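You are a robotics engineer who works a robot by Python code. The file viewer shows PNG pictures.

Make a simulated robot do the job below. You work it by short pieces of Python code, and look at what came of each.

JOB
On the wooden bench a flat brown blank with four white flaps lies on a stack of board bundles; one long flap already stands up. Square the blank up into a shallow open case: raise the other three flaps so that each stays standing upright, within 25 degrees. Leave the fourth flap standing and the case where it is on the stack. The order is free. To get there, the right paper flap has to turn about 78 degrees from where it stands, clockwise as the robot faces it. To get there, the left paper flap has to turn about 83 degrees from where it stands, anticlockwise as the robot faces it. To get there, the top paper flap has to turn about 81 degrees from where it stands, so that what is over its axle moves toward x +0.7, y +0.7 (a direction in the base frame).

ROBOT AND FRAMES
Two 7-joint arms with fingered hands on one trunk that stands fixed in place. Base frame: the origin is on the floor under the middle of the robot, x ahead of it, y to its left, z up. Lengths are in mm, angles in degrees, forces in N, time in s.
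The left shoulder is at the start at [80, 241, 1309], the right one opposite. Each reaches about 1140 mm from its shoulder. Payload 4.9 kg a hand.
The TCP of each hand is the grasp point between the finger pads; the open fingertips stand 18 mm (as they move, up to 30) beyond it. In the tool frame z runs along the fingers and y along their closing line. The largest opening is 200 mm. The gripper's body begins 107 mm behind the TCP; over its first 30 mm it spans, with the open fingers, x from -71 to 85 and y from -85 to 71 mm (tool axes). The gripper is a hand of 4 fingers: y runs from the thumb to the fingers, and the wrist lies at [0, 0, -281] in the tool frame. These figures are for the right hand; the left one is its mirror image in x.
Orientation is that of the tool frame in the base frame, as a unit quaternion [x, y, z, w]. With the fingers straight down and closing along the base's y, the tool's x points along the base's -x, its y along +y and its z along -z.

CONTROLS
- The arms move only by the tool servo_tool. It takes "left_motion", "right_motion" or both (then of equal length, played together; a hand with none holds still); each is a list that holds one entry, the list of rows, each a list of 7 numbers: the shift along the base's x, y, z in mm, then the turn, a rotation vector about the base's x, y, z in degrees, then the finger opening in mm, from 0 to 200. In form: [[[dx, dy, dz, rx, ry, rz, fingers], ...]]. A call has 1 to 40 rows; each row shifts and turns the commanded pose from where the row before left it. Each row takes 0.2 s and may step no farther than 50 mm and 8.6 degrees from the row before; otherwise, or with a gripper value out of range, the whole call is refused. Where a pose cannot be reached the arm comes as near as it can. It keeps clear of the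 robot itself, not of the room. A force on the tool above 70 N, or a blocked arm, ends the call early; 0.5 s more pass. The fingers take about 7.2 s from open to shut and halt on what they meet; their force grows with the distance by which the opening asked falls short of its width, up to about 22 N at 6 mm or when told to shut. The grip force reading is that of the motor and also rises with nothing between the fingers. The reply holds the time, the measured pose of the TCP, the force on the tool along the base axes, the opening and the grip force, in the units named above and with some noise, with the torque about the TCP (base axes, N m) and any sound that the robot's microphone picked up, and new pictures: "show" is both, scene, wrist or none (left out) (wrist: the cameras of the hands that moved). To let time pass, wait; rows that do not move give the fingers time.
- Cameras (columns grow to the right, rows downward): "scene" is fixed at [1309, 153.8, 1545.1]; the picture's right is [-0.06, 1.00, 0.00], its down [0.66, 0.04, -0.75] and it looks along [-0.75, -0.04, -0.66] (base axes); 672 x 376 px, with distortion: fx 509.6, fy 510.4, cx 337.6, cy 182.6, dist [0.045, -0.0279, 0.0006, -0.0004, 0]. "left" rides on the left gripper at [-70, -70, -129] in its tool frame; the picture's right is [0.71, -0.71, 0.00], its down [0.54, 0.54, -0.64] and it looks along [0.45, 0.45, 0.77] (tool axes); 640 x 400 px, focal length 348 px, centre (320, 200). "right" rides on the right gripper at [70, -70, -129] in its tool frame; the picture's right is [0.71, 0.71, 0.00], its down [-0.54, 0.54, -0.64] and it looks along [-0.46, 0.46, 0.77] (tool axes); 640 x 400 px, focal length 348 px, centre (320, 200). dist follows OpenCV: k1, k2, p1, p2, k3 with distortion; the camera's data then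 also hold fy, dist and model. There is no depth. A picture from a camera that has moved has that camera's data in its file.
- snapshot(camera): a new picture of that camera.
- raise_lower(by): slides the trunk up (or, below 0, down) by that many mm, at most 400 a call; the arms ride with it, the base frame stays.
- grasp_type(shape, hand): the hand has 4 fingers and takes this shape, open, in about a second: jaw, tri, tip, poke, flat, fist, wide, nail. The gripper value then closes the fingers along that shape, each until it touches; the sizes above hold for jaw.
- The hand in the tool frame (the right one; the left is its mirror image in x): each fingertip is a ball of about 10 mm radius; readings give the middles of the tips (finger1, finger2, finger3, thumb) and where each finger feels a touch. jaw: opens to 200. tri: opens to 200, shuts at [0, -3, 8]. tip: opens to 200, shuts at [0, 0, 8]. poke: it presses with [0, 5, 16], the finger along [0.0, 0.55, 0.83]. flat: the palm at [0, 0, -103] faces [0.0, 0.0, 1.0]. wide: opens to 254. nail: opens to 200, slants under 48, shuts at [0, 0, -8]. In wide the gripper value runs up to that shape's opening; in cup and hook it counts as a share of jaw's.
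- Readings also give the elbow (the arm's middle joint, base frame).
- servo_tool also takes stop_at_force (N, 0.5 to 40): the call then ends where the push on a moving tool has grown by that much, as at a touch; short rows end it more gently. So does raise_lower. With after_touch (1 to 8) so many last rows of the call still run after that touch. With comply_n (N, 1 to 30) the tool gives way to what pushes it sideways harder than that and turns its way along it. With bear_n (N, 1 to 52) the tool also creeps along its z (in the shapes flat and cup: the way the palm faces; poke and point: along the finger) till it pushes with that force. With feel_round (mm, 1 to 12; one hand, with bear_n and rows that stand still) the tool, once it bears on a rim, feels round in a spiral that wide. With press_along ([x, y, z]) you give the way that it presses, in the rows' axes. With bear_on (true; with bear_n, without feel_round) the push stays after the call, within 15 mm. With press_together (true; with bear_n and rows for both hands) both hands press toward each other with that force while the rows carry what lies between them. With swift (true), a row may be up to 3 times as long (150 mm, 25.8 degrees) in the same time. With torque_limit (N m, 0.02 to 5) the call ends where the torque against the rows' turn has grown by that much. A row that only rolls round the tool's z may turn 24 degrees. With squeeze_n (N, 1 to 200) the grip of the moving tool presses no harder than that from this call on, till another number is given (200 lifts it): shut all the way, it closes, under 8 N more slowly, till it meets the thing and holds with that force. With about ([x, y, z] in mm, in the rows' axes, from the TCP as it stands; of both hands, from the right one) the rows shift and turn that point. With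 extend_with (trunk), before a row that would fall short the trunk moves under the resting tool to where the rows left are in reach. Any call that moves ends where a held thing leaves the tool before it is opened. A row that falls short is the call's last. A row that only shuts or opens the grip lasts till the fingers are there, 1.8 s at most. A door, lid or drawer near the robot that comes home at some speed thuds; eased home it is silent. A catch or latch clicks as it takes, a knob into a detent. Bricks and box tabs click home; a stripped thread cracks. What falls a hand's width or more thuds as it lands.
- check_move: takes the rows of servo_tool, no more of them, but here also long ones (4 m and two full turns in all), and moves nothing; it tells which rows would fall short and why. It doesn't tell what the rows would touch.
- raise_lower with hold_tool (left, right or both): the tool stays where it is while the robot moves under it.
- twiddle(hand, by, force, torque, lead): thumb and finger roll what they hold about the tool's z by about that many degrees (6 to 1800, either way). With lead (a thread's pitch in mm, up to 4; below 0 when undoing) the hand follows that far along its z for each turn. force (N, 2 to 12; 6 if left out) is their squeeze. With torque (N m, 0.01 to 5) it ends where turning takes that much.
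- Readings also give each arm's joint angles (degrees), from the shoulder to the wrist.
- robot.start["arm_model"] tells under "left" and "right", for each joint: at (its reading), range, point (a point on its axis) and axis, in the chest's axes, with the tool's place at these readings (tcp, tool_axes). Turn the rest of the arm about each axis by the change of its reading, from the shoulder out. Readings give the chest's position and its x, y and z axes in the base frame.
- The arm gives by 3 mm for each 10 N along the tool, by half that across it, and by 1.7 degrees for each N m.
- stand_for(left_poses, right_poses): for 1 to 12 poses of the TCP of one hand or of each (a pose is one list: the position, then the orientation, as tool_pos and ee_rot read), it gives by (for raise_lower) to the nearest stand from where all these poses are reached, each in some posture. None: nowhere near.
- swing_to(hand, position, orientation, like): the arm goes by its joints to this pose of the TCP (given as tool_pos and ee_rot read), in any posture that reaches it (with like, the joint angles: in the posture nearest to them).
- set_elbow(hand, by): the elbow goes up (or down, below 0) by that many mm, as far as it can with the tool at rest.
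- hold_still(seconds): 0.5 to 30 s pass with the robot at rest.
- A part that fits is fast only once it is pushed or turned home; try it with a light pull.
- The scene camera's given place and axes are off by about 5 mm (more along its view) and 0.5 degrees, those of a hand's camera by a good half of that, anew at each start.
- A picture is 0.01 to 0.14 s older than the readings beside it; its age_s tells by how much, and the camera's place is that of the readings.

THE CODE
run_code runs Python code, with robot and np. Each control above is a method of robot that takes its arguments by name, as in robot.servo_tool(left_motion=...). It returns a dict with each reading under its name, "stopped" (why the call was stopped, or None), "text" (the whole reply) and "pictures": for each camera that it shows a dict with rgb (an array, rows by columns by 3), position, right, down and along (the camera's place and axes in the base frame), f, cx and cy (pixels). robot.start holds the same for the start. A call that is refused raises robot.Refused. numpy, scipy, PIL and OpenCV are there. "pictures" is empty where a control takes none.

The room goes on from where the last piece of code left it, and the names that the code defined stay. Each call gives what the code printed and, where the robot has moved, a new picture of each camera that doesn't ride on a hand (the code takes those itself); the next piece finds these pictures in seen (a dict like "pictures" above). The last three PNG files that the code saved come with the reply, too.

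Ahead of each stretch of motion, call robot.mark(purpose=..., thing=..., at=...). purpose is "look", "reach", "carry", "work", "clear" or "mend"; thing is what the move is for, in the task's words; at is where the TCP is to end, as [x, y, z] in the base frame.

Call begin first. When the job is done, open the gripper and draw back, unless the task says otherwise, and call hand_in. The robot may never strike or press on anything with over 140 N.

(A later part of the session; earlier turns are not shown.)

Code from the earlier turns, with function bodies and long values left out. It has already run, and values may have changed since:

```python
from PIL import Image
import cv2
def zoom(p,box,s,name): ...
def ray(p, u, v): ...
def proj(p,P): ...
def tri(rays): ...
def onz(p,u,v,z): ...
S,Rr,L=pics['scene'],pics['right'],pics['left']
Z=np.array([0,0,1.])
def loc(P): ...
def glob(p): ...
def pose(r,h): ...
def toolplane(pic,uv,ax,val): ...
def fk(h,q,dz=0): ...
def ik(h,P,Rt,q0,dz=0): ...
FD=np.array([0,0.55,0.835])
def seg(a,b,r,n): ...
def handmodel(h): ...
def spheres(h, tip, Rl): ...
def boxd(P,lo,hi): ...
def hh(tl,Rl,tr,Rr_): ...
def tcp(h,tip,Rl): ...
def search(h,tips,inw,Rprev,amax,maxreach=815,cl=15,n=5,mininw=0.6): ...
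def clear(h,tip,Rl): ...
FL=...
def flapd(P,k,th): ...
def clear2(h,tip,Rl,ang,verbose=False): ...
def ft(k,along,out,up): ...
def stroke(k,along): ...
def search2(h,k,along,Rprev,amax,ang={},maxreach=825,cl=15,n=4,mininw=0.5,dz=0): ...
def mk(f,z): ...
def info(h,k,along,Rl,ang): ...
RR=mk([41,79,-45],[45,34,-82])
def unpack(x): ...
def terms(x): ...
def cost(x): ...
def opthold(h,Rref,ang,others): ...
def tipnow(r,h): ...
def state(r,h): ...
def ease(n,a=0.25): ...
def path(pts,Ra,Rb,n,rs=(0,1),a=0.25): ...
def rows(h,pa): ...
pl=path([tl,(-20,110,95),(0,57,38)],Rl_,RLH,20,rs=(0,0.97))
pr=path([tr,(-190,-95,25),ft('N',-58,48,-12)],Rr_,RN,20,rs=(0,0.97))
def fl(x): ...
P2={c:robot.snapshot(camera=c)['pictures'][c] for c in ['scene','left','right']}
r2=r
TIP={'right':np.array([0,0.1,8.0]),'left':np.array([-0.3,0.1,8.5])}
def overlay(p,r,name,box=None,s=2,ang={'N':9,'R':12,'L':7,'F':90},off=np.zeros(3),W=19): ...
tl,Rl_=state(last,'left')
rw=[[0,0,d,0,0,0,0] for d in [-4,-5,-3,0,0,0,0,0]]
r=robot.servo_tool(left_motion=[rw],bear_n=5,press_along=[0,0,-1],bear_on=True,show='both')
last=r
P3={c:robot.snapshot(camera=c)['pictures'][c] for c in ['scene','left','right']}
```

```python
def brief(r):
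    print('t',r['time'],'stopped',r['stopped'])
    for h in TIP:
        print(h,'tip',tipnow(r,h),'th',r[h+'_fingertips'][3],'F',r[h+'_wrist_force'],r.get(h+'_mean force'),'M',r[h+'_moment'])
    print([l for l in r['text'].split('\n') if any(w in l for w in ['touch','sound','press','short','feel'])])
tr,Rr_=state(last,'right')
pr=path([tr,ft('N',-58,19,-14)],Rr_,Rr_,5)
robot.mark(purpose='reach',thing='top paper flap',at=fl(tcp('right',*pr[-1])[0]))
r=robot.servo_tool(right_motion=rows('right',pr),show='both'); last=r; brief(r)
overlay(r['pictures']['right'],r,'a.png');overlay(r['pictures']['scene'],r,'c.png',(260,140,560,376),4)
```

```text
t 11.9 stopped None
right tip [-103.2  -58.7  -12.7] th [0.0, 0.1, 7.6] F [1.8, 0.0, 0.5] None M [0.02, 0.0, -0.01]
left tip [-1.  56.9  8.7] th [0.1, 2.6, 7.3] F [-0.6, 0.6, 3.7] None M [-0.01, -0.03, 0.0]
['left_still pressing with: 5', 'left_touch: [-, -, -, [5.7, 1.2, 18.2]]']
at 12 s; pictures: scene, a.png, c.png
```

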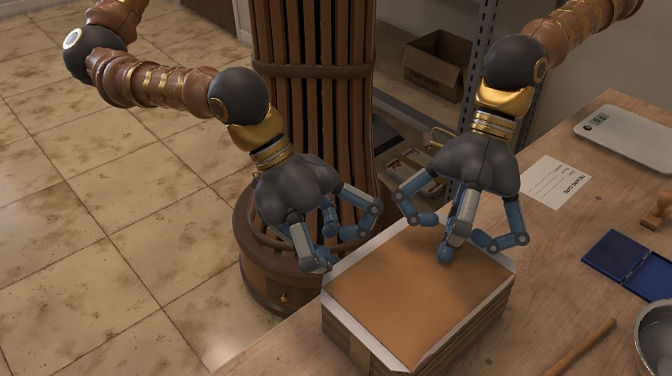

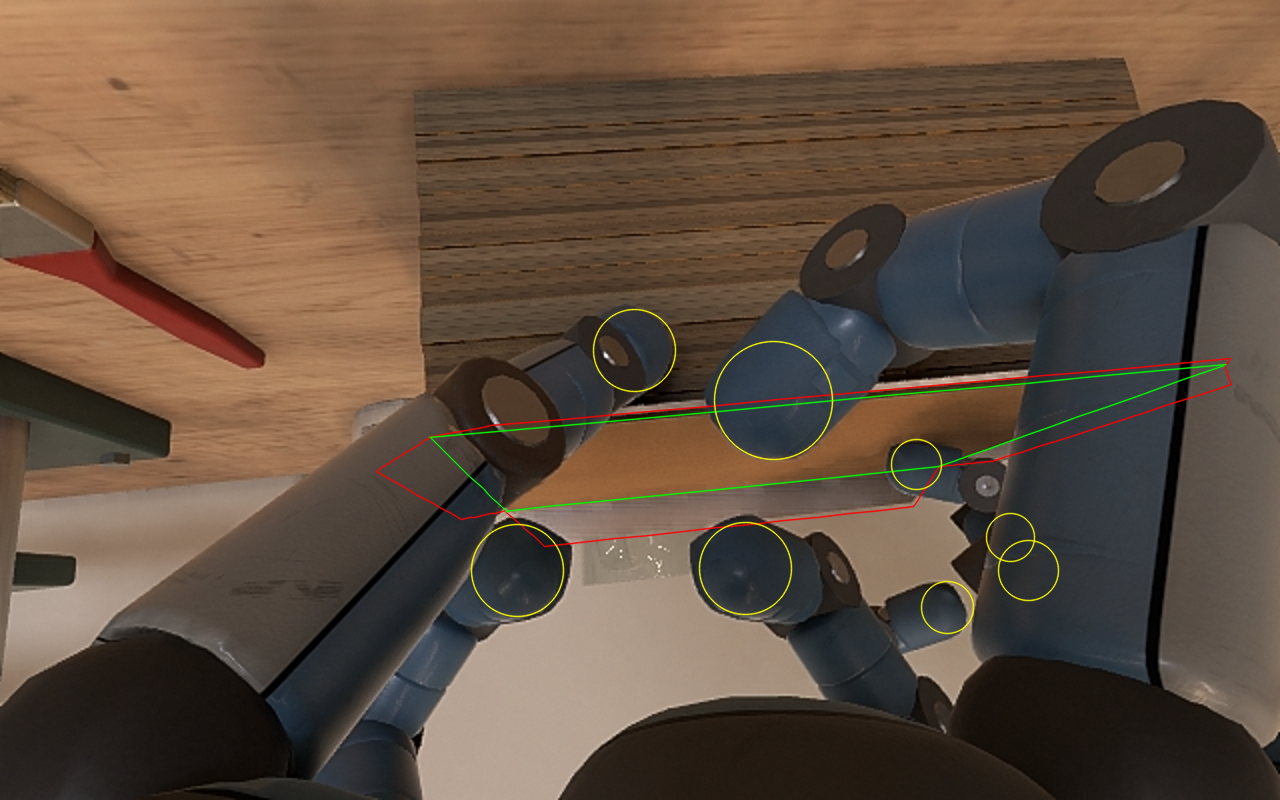

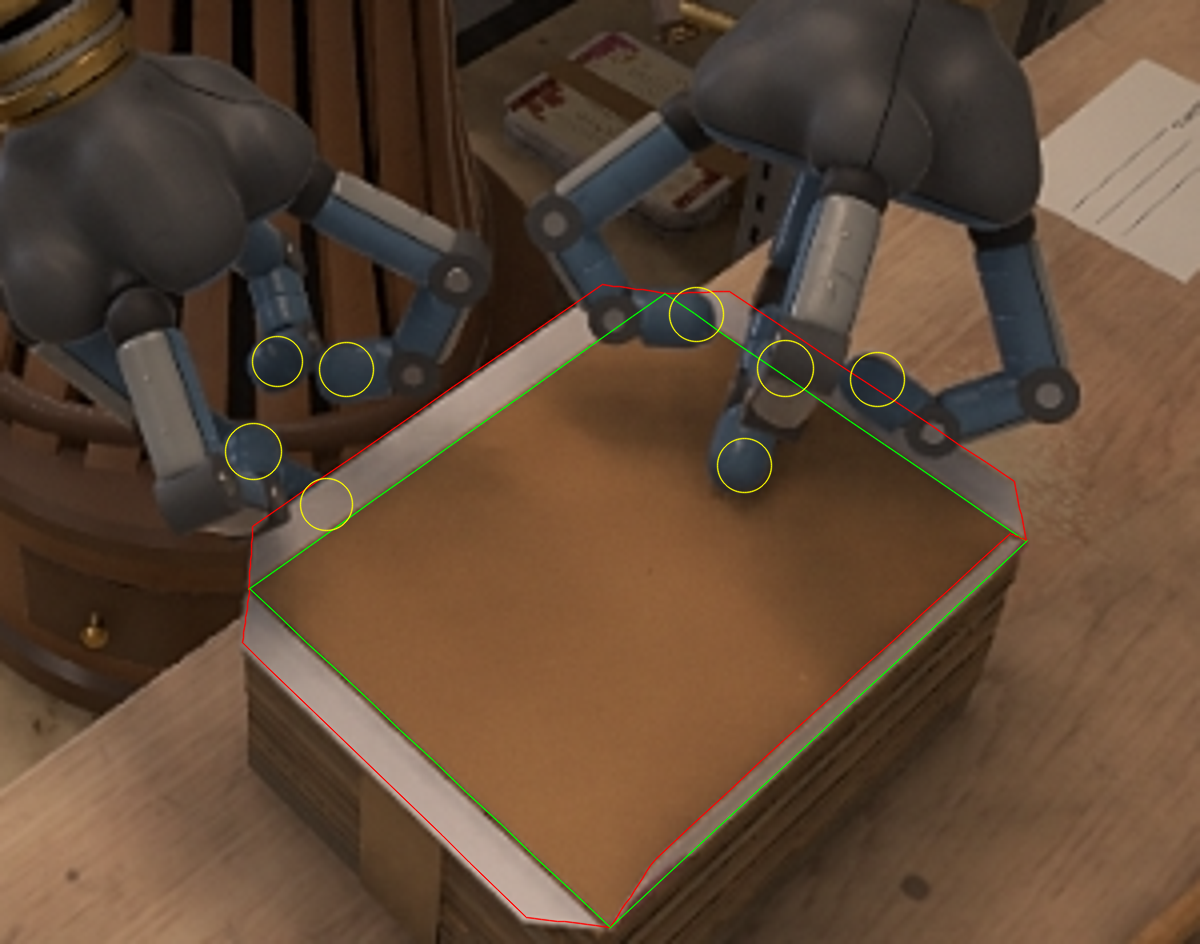

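```python
pr=path([ft('N',-58,*x) for x in [(19,-14),(18.5,-1),(16,7),(12,11.5),(7.5,14)]],Rr_,Rr_,10)
robot.mark(purpose='work',thing='top paper flap',at=fl(tcp('right',*pr[-1])[0]))
r=robot.servo_tool(right_motion=rows('right',pr),stop_at_force=8,show='both'); last=r; brief(r)
P4={c:robot.snapshot(camera=c)['pictures'][c] for c in ['scene','left','right']}; r4=r
an={'N':90,'R':12,'L':7,'F':90}
overlay(P4['right'],r,'a.png',ang=an);overlay(P4['scene'],r,'c.png',(260,140,560,376),4,ang=an);zoom(P4['scene'],(300,190,450,310),8,'b.png')
```

```text
t 14.4 stopped None
right tip [-92.6 -57.4  15.3] th [-0.1, 0.8, 7.3] F [0.4, -0.6, 0.3] None M [-0.02, -0.03, -0.02]
left tip [-1.9 57.   8.8] th [0.4, 0.3, 7.9] F [1.9, 1.2, 6.4] None M [-0.02, -0.06, -0.01]
['left_still pressing with: 5', 'left_touch: [-, -, -, [5.9, -0.8, 19.5]]']
at 14 s; pictures: scene, a.png, c.png, b.png
```

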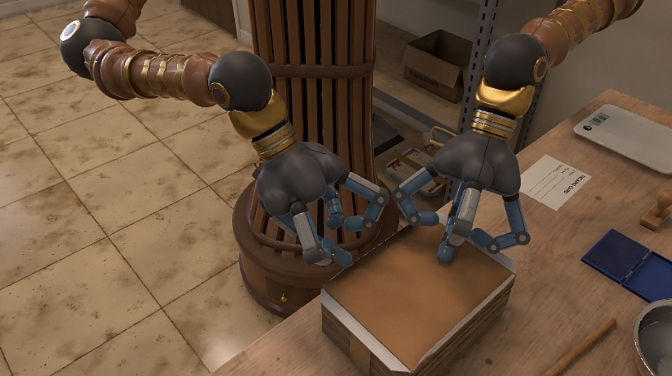

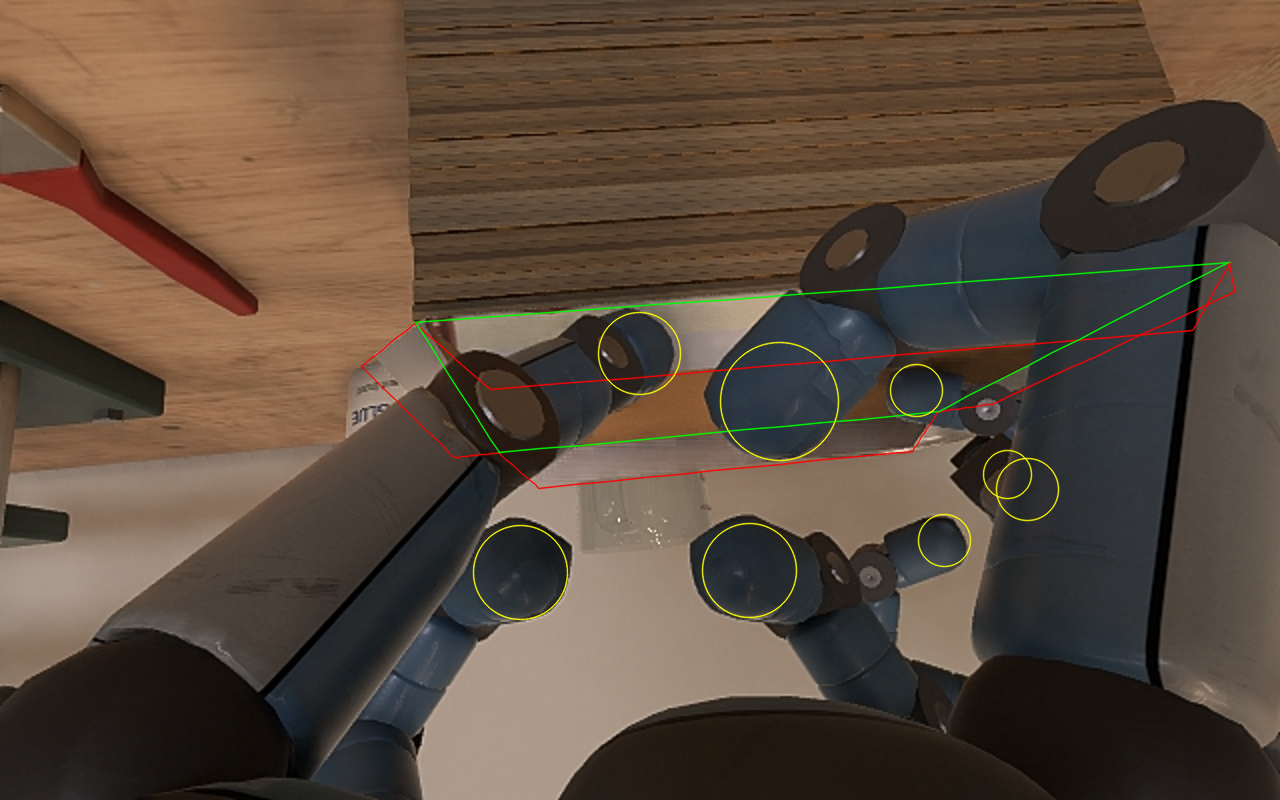

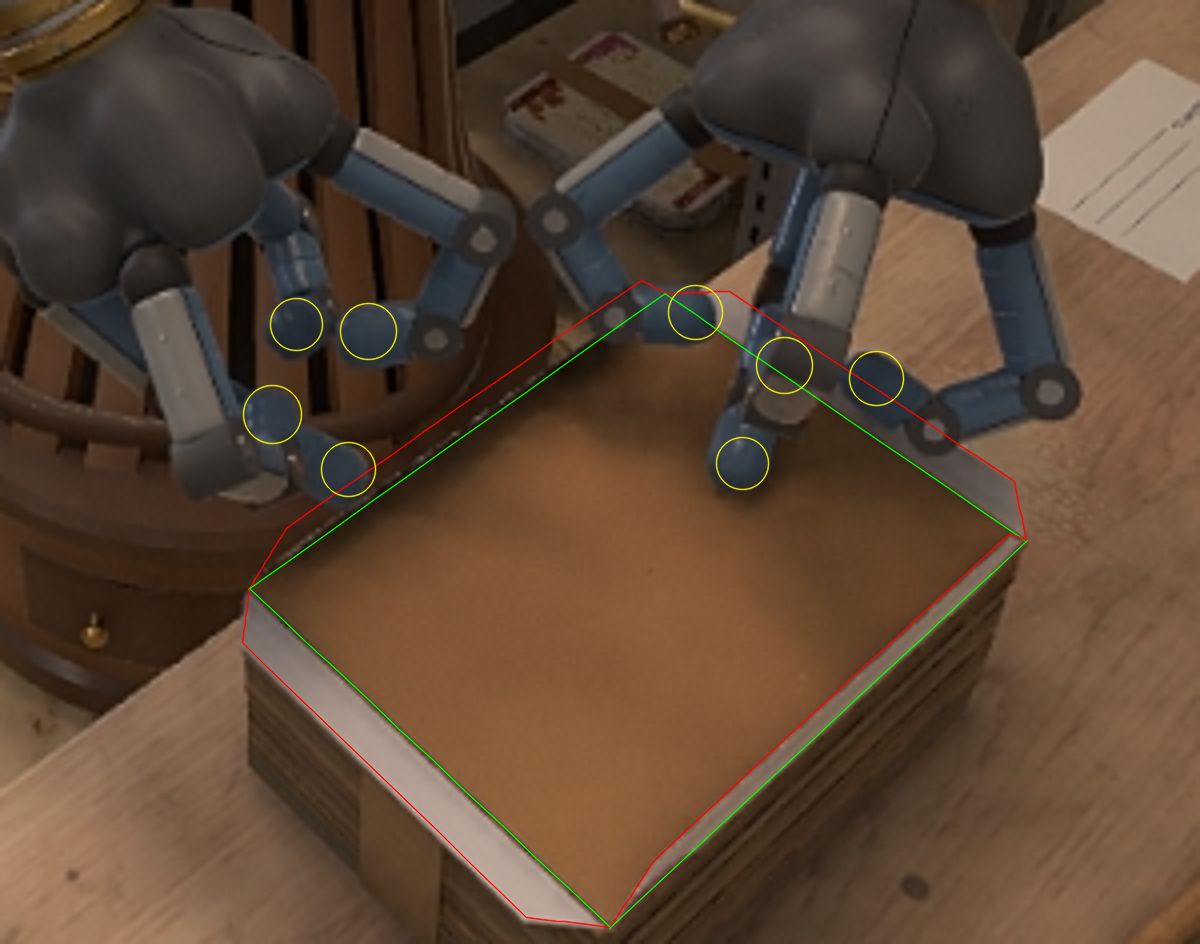

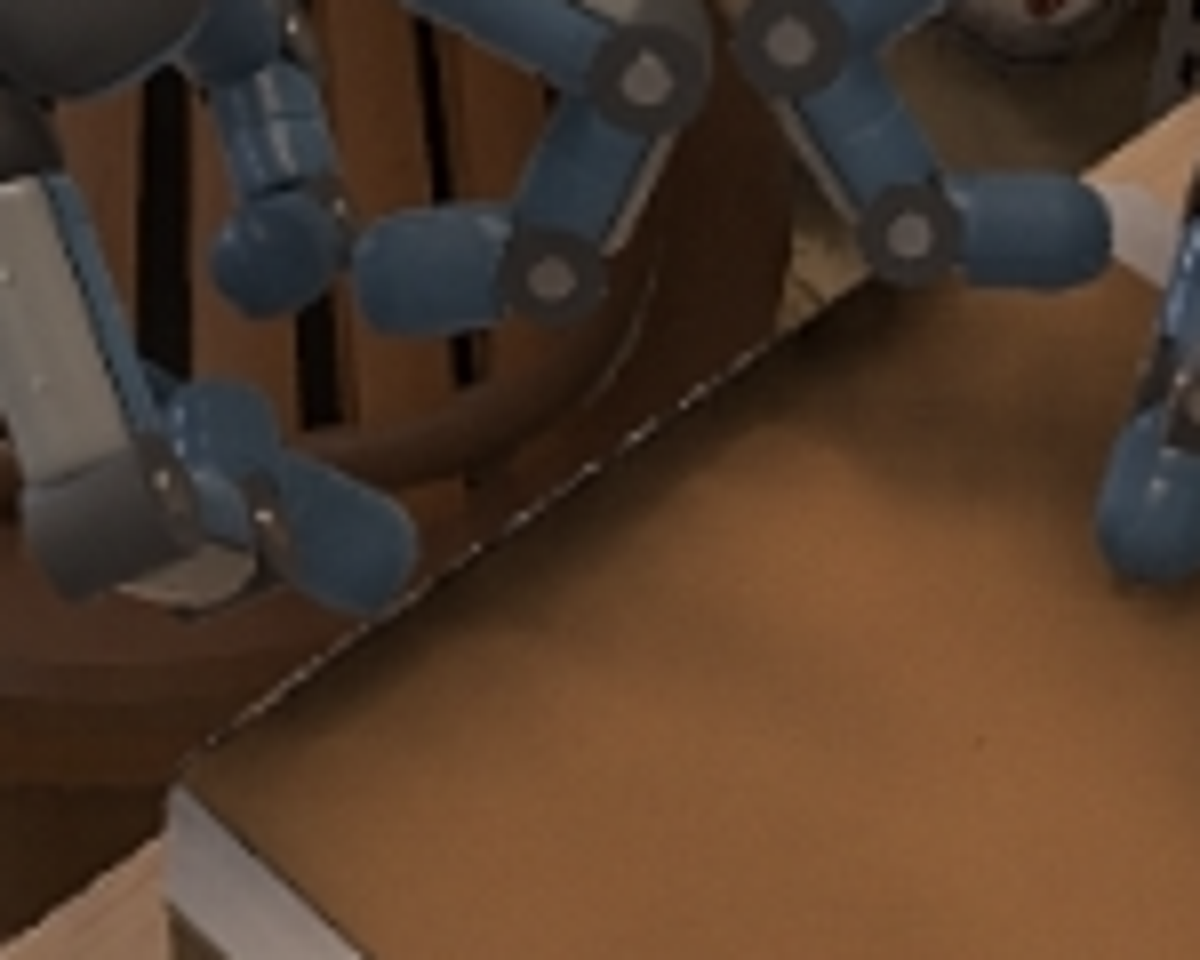

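```python
pr=path([ft('N',-58,7.5,14),ft('N',-60,16,14),ft('N',-68,26,14)],Rr_,Rr_,4)
robot.mark(purpose='clear',thing='top paper flap',at=fl(tcp('right',*pr[-1])[0]))
r=robot.servo_tool(right_motion=rows('right',pr)); last=r; brief(r)
P5={c:robot.snapshot(camera=c)['pictures'][c] for c in ['left','right','scene']}; r5=r
overlay(P5['right'],r,'a.png',ang=an);overlay(P5['scene'],r,'c.png',(300,190,450,310),8,ang=an);zoom(P5['scene'],(300,190,450,310),8,'b.png')
```

```text
t 15.7 stopped None
right tip [-110.4  -68.3   14.5] th [-0.3, -0.2, 8.3] F [0.1, 0.5, -0.2] None M [-0.01, -0.04, 0.0]
left tip [-2.6 57.6  8.7] th [0.1, -0.9, 7.9] F [1.6, 0.4, 6.2] None M [-0.02, -0.06, -0.02]
['left_still pressing with: 5', 'left_touch: [-, -, -, [6.3, -2.7, 20.7]]']
at 16 s; pictures: scene, a.png, c.png, b.png
```

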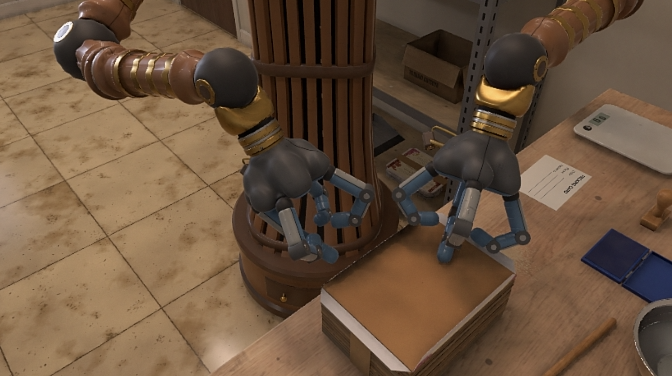

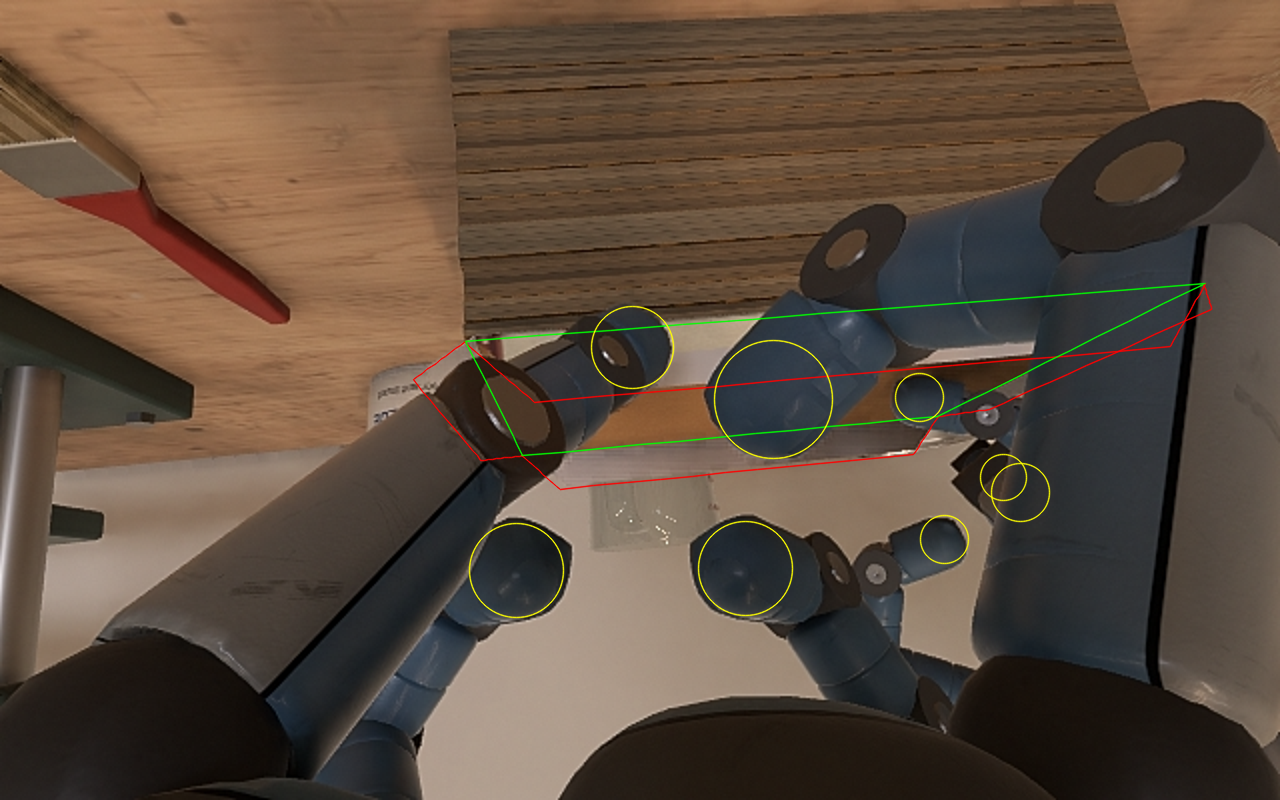

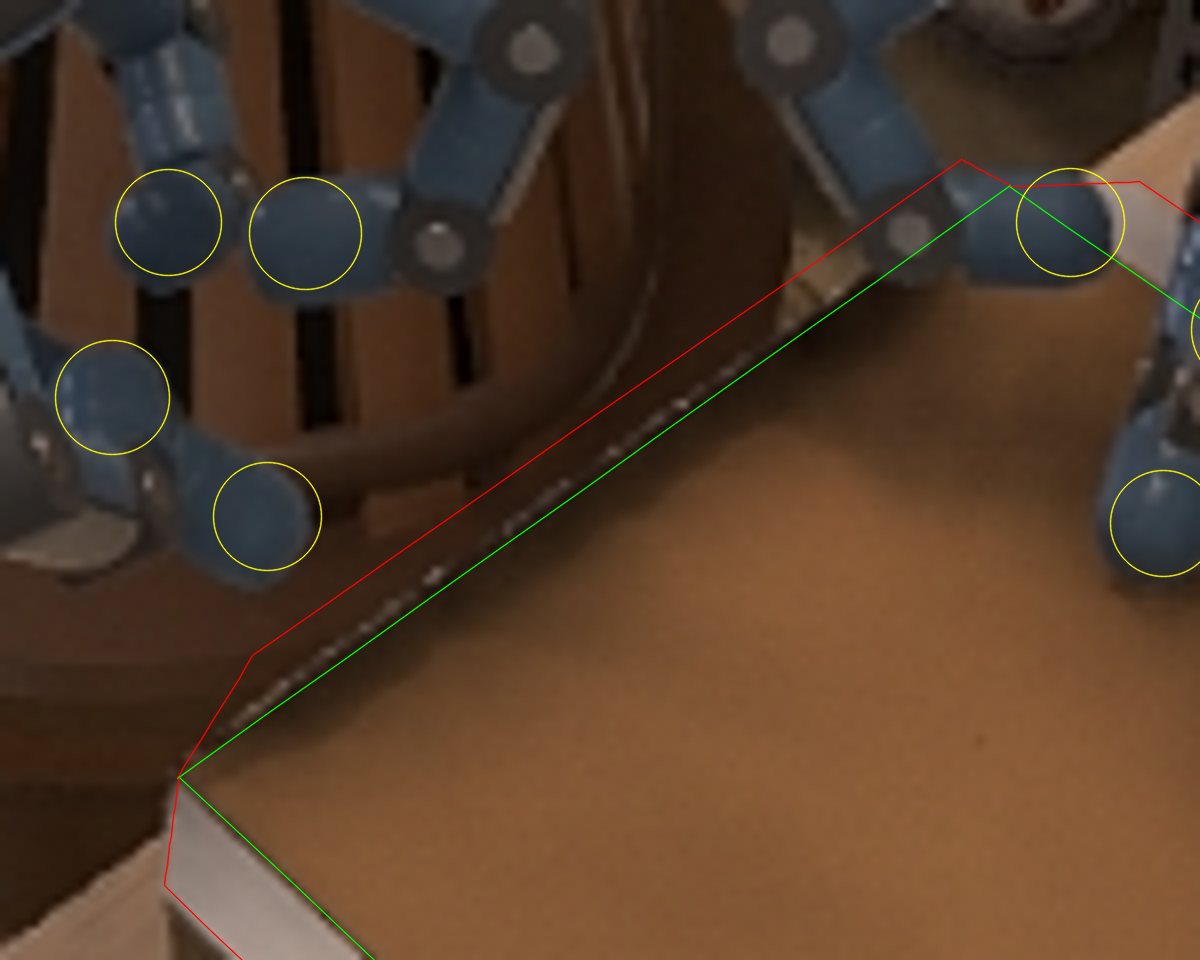

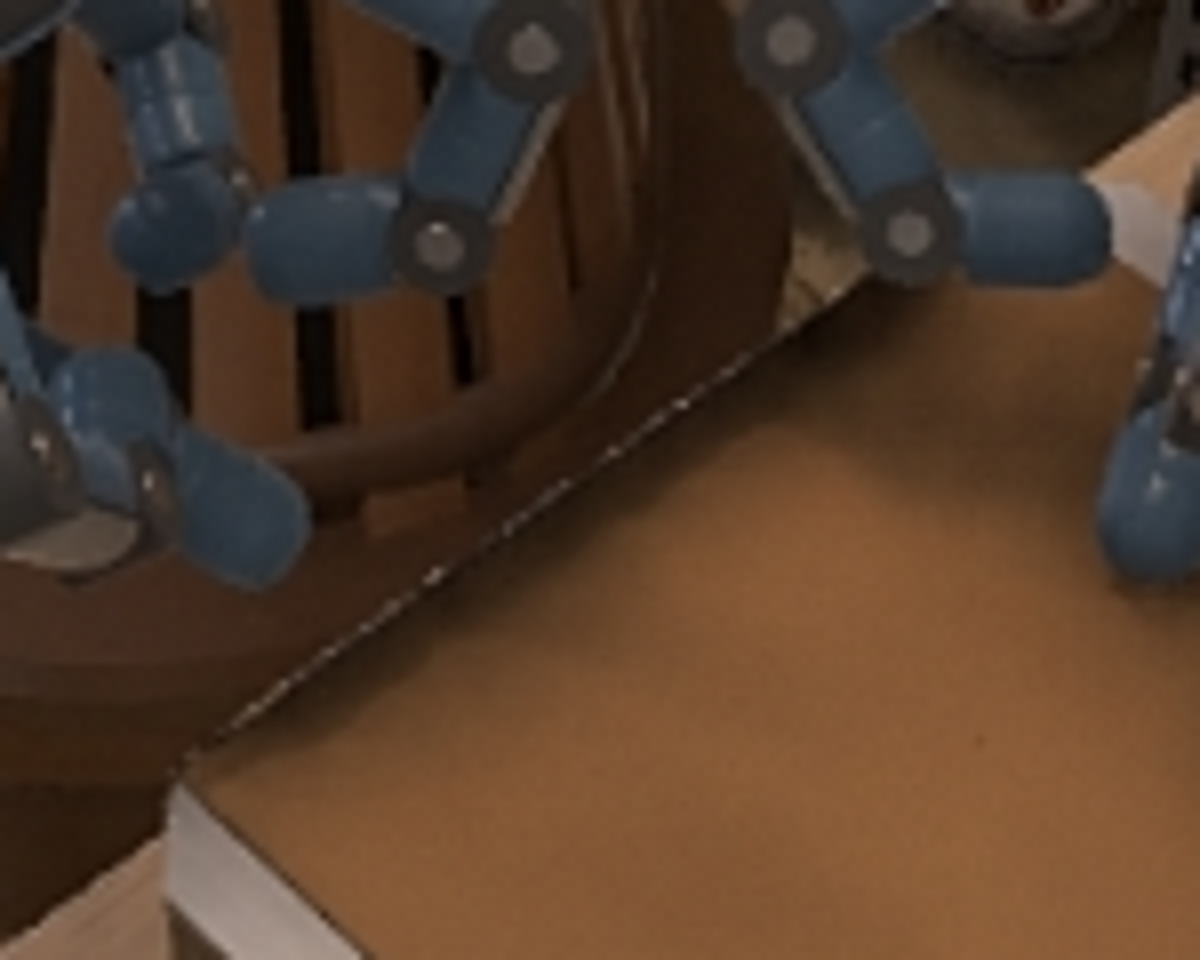

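```python
def clearF(h,tip,Rl,ang):
    P=np.array([np.array(tip)-Rl.apply(FD)*s for s in np.arange(0,75,5)])
    return min([(boxd(P,(-86,-114,-107),(86,116,-2))-12.5).min()]+[(flapd(P,f,ang.get(f,90 if f=='F' else 10))-12.5).min() for f in FL])
RNc=Rr_
t0=ft('N',-68,26,14)
pr=path([t0,(-118,-110,13),(-100,-150,2),(-66,-157,-13),ft('R',-48,20,-17)],RNc,RR,15,rs=(0,0.9),a=0.2)
an={'N':118,'R':12,'L':7,'F':90}
print([round(clear2('right',*x,an)) for x in pr]);print([round(clearF('right',*x,an)) for x in pr])
tl,Rl_=state(last,'left');print([round(hh(tl,Rl_,*x)) for x in pr])
print(np.abs(np.array(rows('right',pr)[0])).max(0))
print(robot.check_move(right_motion=rows('right',pr))['text'])
```

```text
[36, 36, 39, 43, 49, 51, 48, 43, 36, 29, 19, 14, 10, 9, 10, 10]
[17, 18, 20, 22, 23, 23, 21, 21, 18, 15, 16, 19, 17, 11, 8, 5]
[41, 43, 49, 59, 70, 81, 93, 104, 110, 113, 114, 116, 112, 102, 95, 92]
[13.7 11.7  6.1  0.2  0.4  2.9  0. ]
every row is in reach
right fingertips at the last pose, as now bent (base frame): [[872.0, 77.0, 967.0], [879.0, 115.0, 995.0], [927.0, 107.0, 994.0], [903.0, 119.0, 942.0]]
at 16 s; pictures: scene
```

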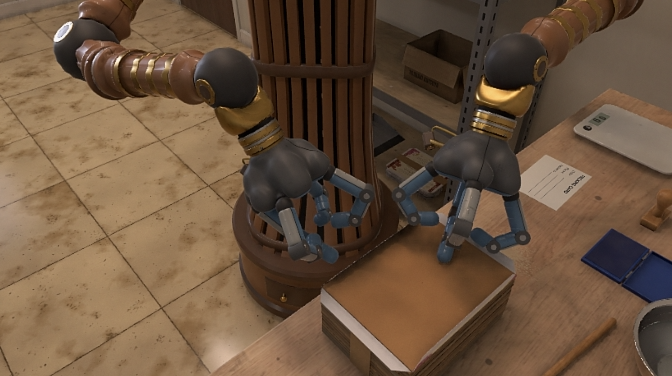

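```python
robot.mark(purpose='reach',thing='right paper flap',at=fl(tcp('right',*pr[-1])[0]))
r=robot.servo_tool(right_motion=rows('right',pr)); last=r; brief(r)
t=tipnow(r,'right')
if r['stopped'] is None and np.linalg.norm(t-pr[-1][0])<6:
    st=(t+pr[-1][0]+[0.5,0,1])/2
    pr=path([st]+[ft('R',-48,*x) for x in [(20,-3),(18.5,4),(16,9)]],RR,RR,9)
    robot.mark(purpose='work',thing='right paper flap',at=fl(tcp('right',*pr[-1])[0]))
    r=robot.servo_tool(right_motion=rows('right',pr),stop_at_force=8); last=r; brief(r)
P6={c:robot.snapshot(camera=c)['pictures'][c] for c in ['left','right','scene']}; r6=r
an={'N':118,'R':90,'L':7,'F':90}
overlay(P6['right'],r,'a.png',ang=an);overlay(P6['scene'],r,'c.png',(300,256,450,376),8,ang=an);overlay(P6['left'],r,'b.png',ang=an)
```

```text
t 19.2 stopped None
right tip [ -47.4 -132.1  -17.5] th [-0.3, -0.2, 8.3] F [-0.8, 0.7, 0.3] None M [0.0, -0.01, -0.03]
left tip [-2.3 57.2  8.4] th [0.1, 0.1, 8.0] F [-0.8, -1.0, 4.7] None M [-0.02, -0.03, -0.02]
['left_still pressing with: 5', 'left_touch: [-, -, -, [6.2, -0.5, 19.7]]']
t 21.2 stopped None
right tip [ -48.4 -128.6    8. ] th [0.8, -1.9, 8.1] F [0.5, -0.4, -1.0] None M [0.01, 0.01, 0.02]
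left tip [-2.3 57.2  8.3] th [0.1, 0.1, 8.0] F [-0.8, -0.3, 5.4] None M [0.0, -0.04, 0.01]
['left_still pressing with: 5', 'left_touch: [-, -, -, [6.1, 0.2, 19.9]]']
at 21 s; pictures: scene, a.png, c.png, b.png
```

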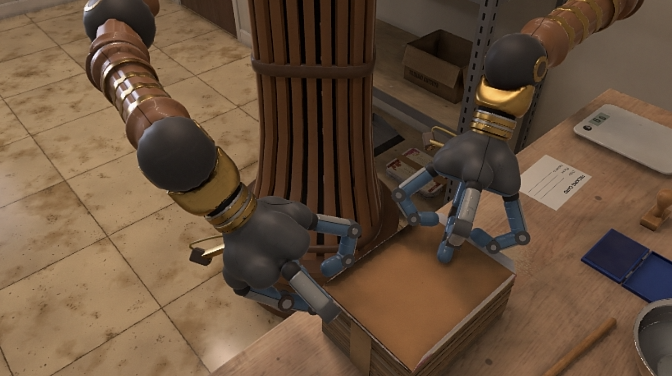

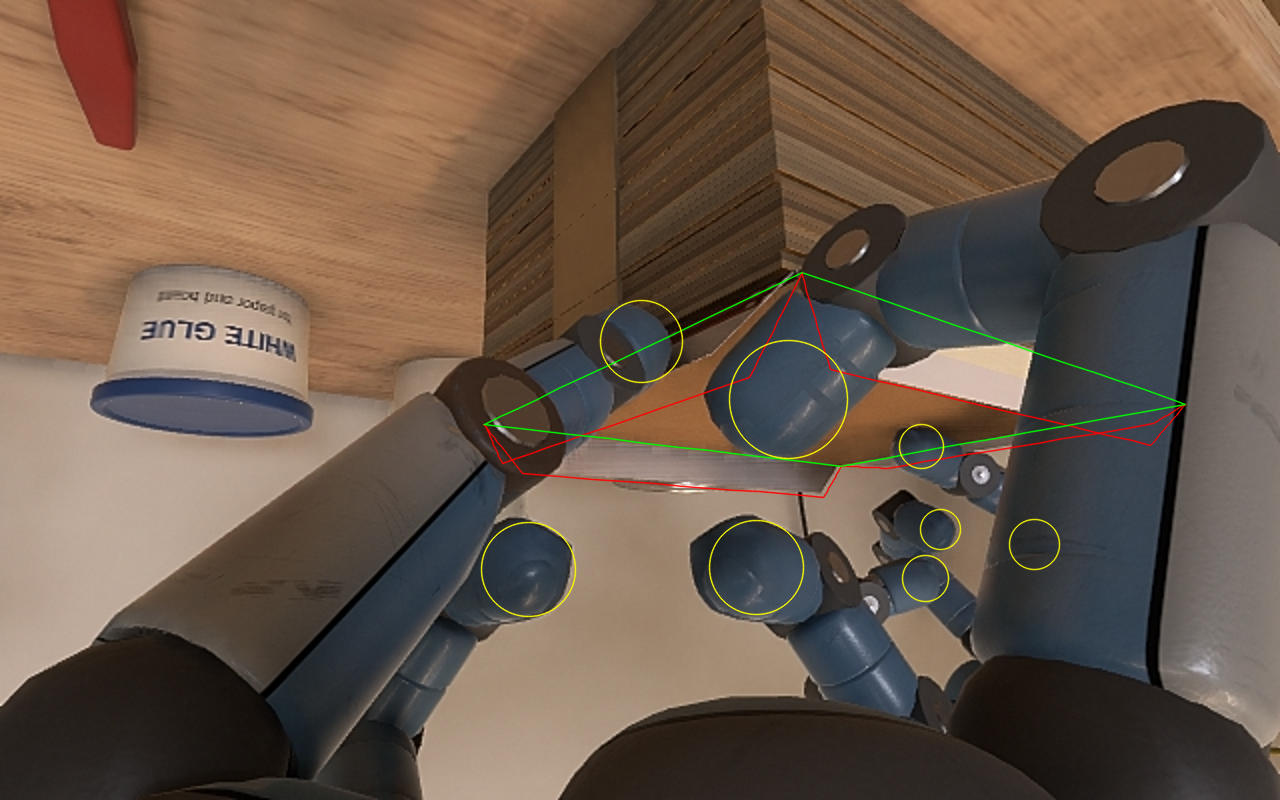

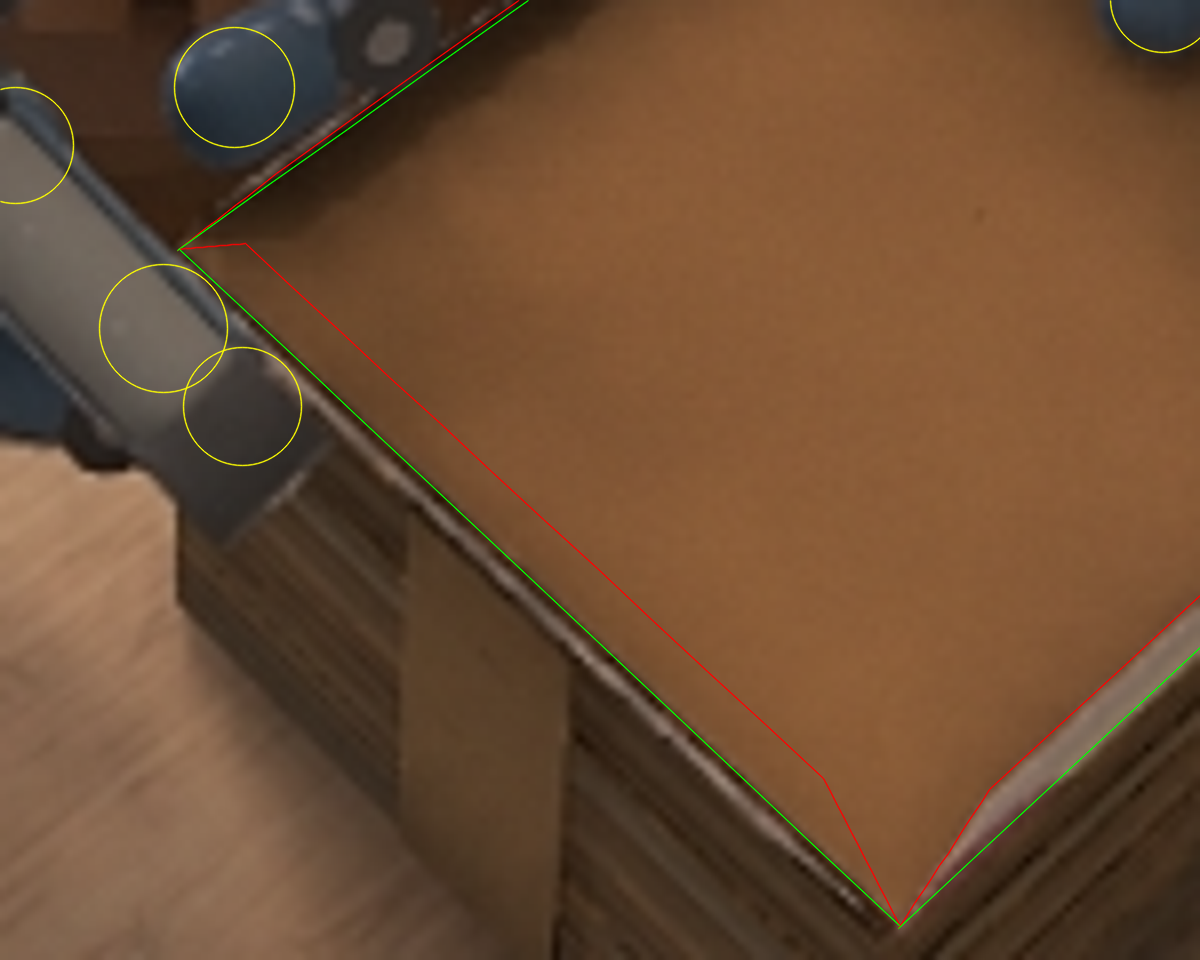

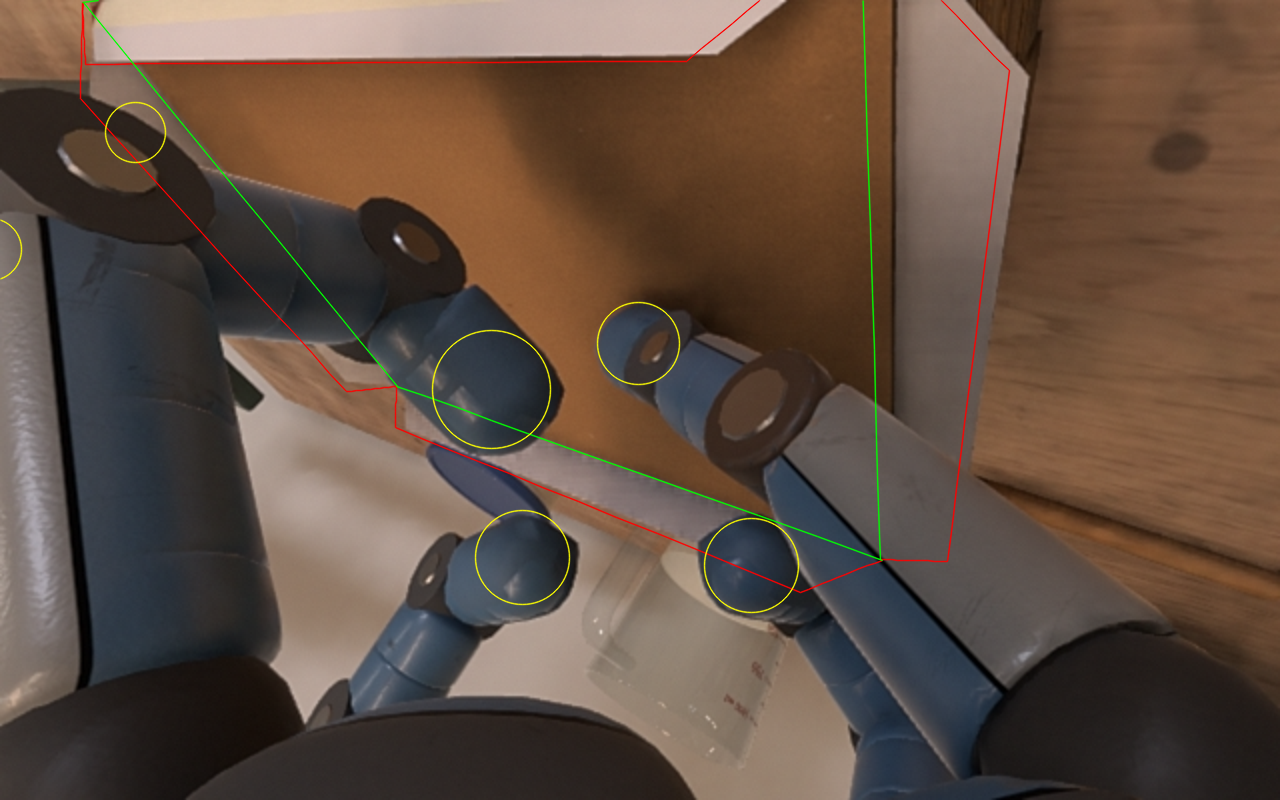

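```python
t=np.array([-48.4,-128.6,8.])
pr=path([t,t+[0,2.6,2.6],t+[0,6,4]],RR,RR,4)
robot.mark(purpose='work',thing='right paper flap',at=fl(tcp('right',*pr[-1])[0]))
r=robot.servo_tool(right_motion=rows('right',pr),stop_at_force=8); last=r; brief(r)
P7={c:robot.snapshot(camera=c)['pictures'][c] for c in ['left','right','scene']}; r7=r
overlay(P7['right'],r,'a.png',ang=an);overlay(P7['scene'],r,'c.png',(300,256,450,376),8,ang=an);zoom(P7['scene'],(300,256,450,376),8,'b.png')
```

```text
t 22.2 stopped None
right tip [ -48.8 -124.9   11.6] th [0.8, -1.9, 8.1] F [-0.1, -0.1, 0.3] None M [-0.02, -0.02, 0.02]
left tip [-2.3 57.2  8.3] th [0.1, 0.1, 8.0] F [-0.5, 0.3, 5.4] None M [0.01, -0.06, 0.0]
['left_still pressing with: 5', 'left_touch: [-, -, -, [6.1, -0.4, 18.4]]']
at 22 s; pictures: scene, a.png, c.png, b.png
```

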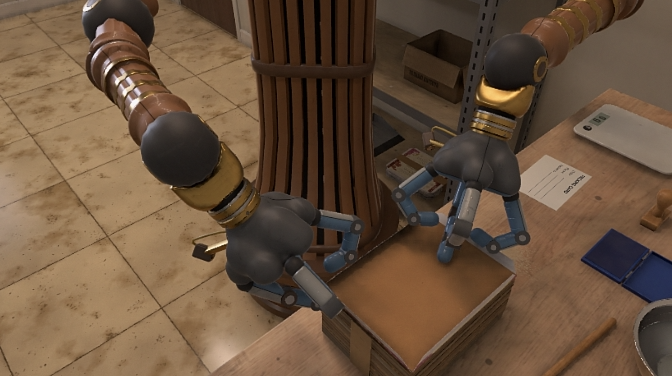

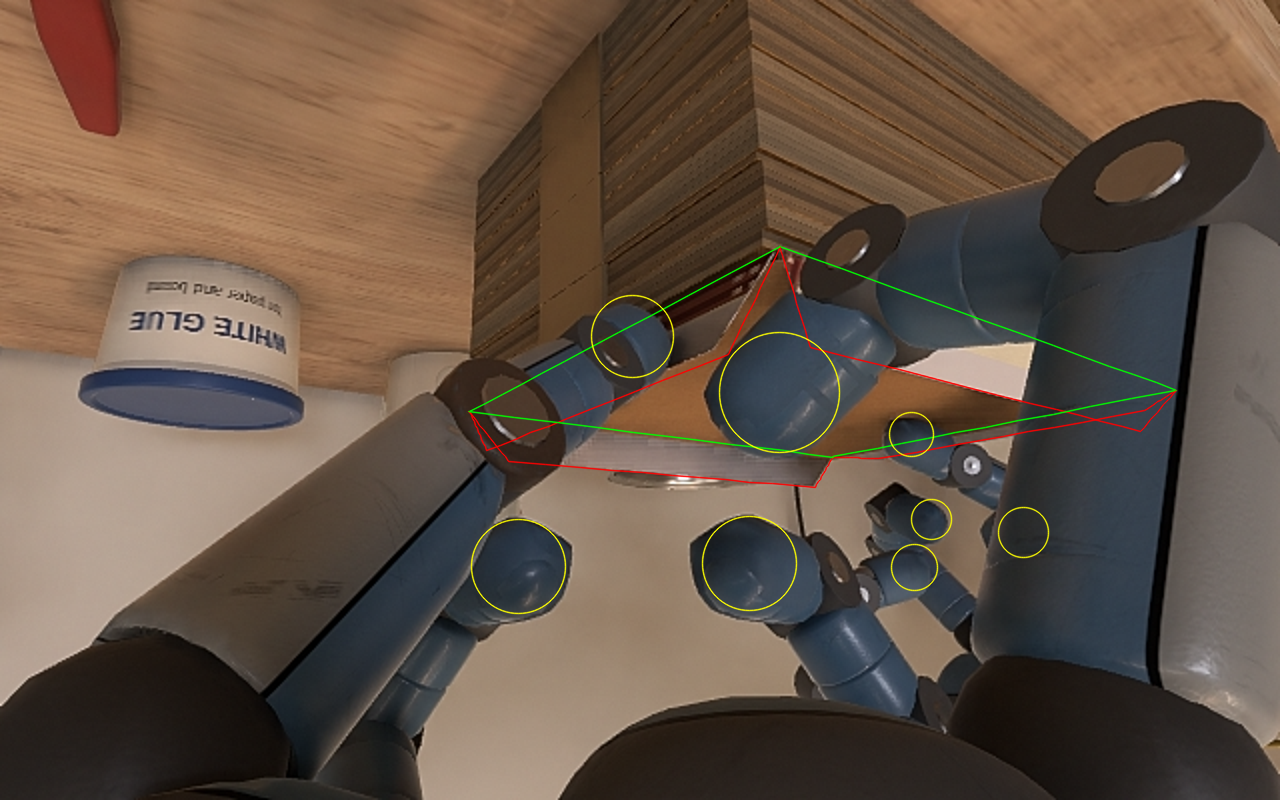

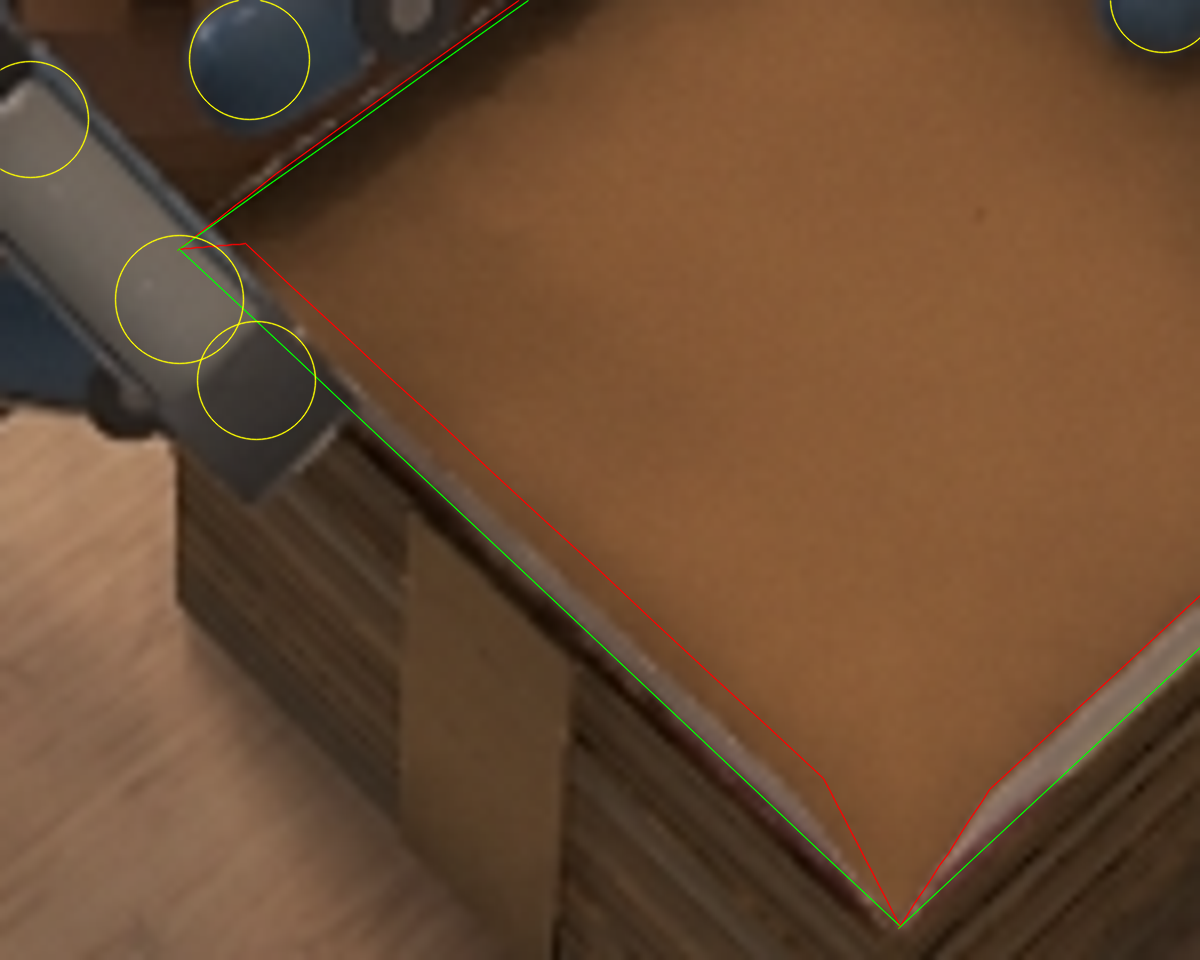

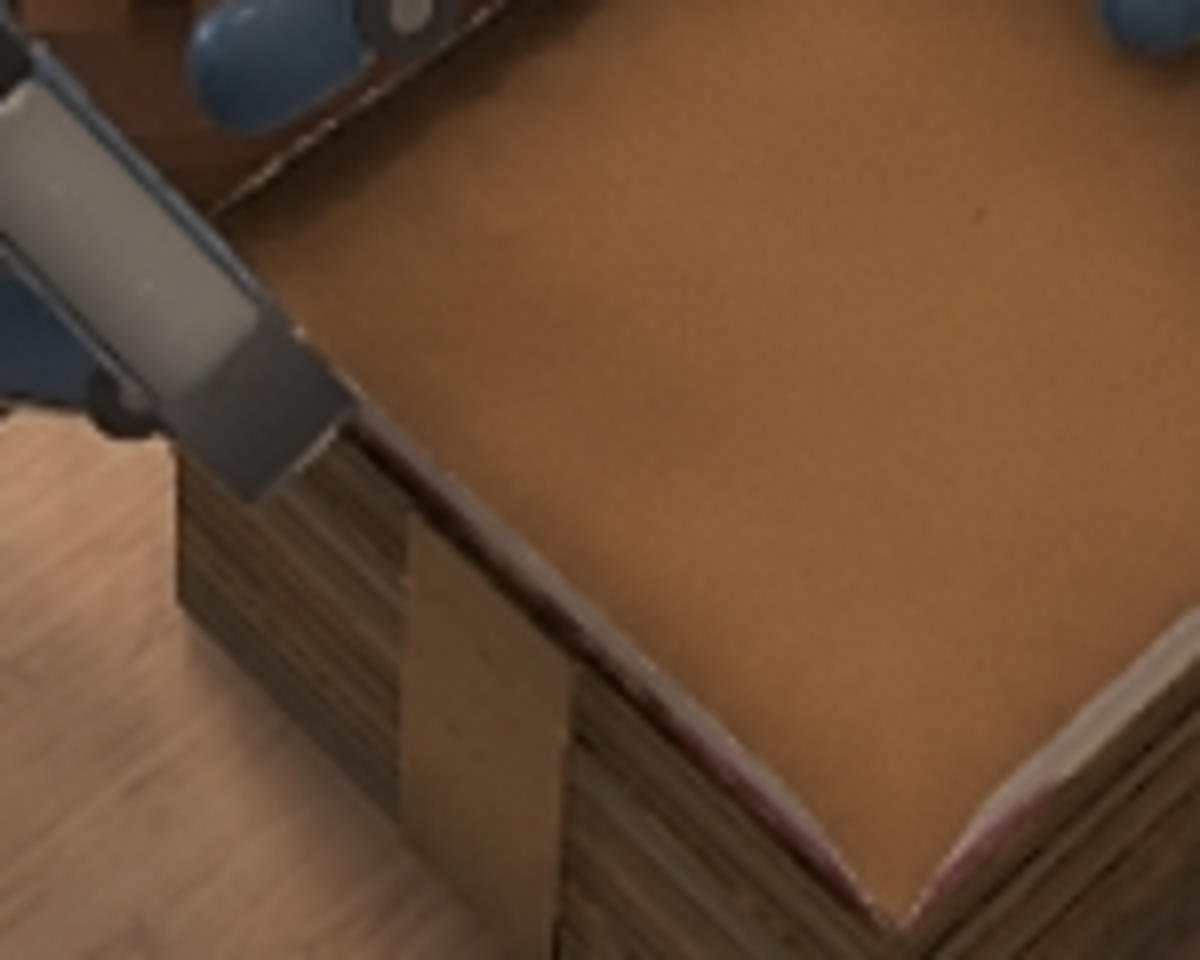

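```python
from scipy.ndimage import map_coordinates
from PIL import ImageDraw
def prof(p,k,rng,ss):
    img=p['rgb'].astype(float); c,o,_=FL[k]; a=np.array([0,1.,0]) if k in 'NF' else np.array([1.,0,0])
    out=[]
    for s in ss:
        uv=np.array([proj(p,glob(c+a*x+o*s)) for x in np.linspace(*rng,60)])-0.5
        out.append([map_coordinates(img[...,ch],[uv[:,1],uv[:,0]],order=1).mean() for ch in range(3)])
    return np.array(out)
def plotprof(items,name):
    ss=np.arange(-20,30,0.25); im=Image.new('RGB',(1250,220*len(items)),'white'); d=ImageDraw.Draw(im)
    for i,(lab,ps,k,rng) in enumerate(items):
        y0=220*(i+1)-15
        for s in range(-20,30,2):
            d.line([((s+20)*25,y0),((s+20)*25,y0-200)],fill=(225,225,225)); d.text(((s+20)*25,y0),str(s),fill='black')
        d.text((5,y0-200),lab,fill='black')
        for p,col in zip(ps,['blue','red','green']):
            v=prof(p,k,rng,ss); d.line([((s+20)*25,y0-x) for s,x in zip(ss,v[:,2])],fill=col,width=2); d.line([((s+20)*25,y0-x) for s,x in zip(ss,v[:,0])],fill=col,width=1)
    im.save(name)
plotprof([('R',[S,P7['scene'],P6['scene']],'R',(0,55)),('N',[S,P7['scene']],'N',(-80,-20)),('F',[S,P7['scene']],'F',(-60,60)),('L',[S,P7['scene']],'L',(50,64))],'a.png')
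print(loc(S['position']))
```

```text
[ 263.9 -394.   586. ]
at 22 s; pictures: a.png
```

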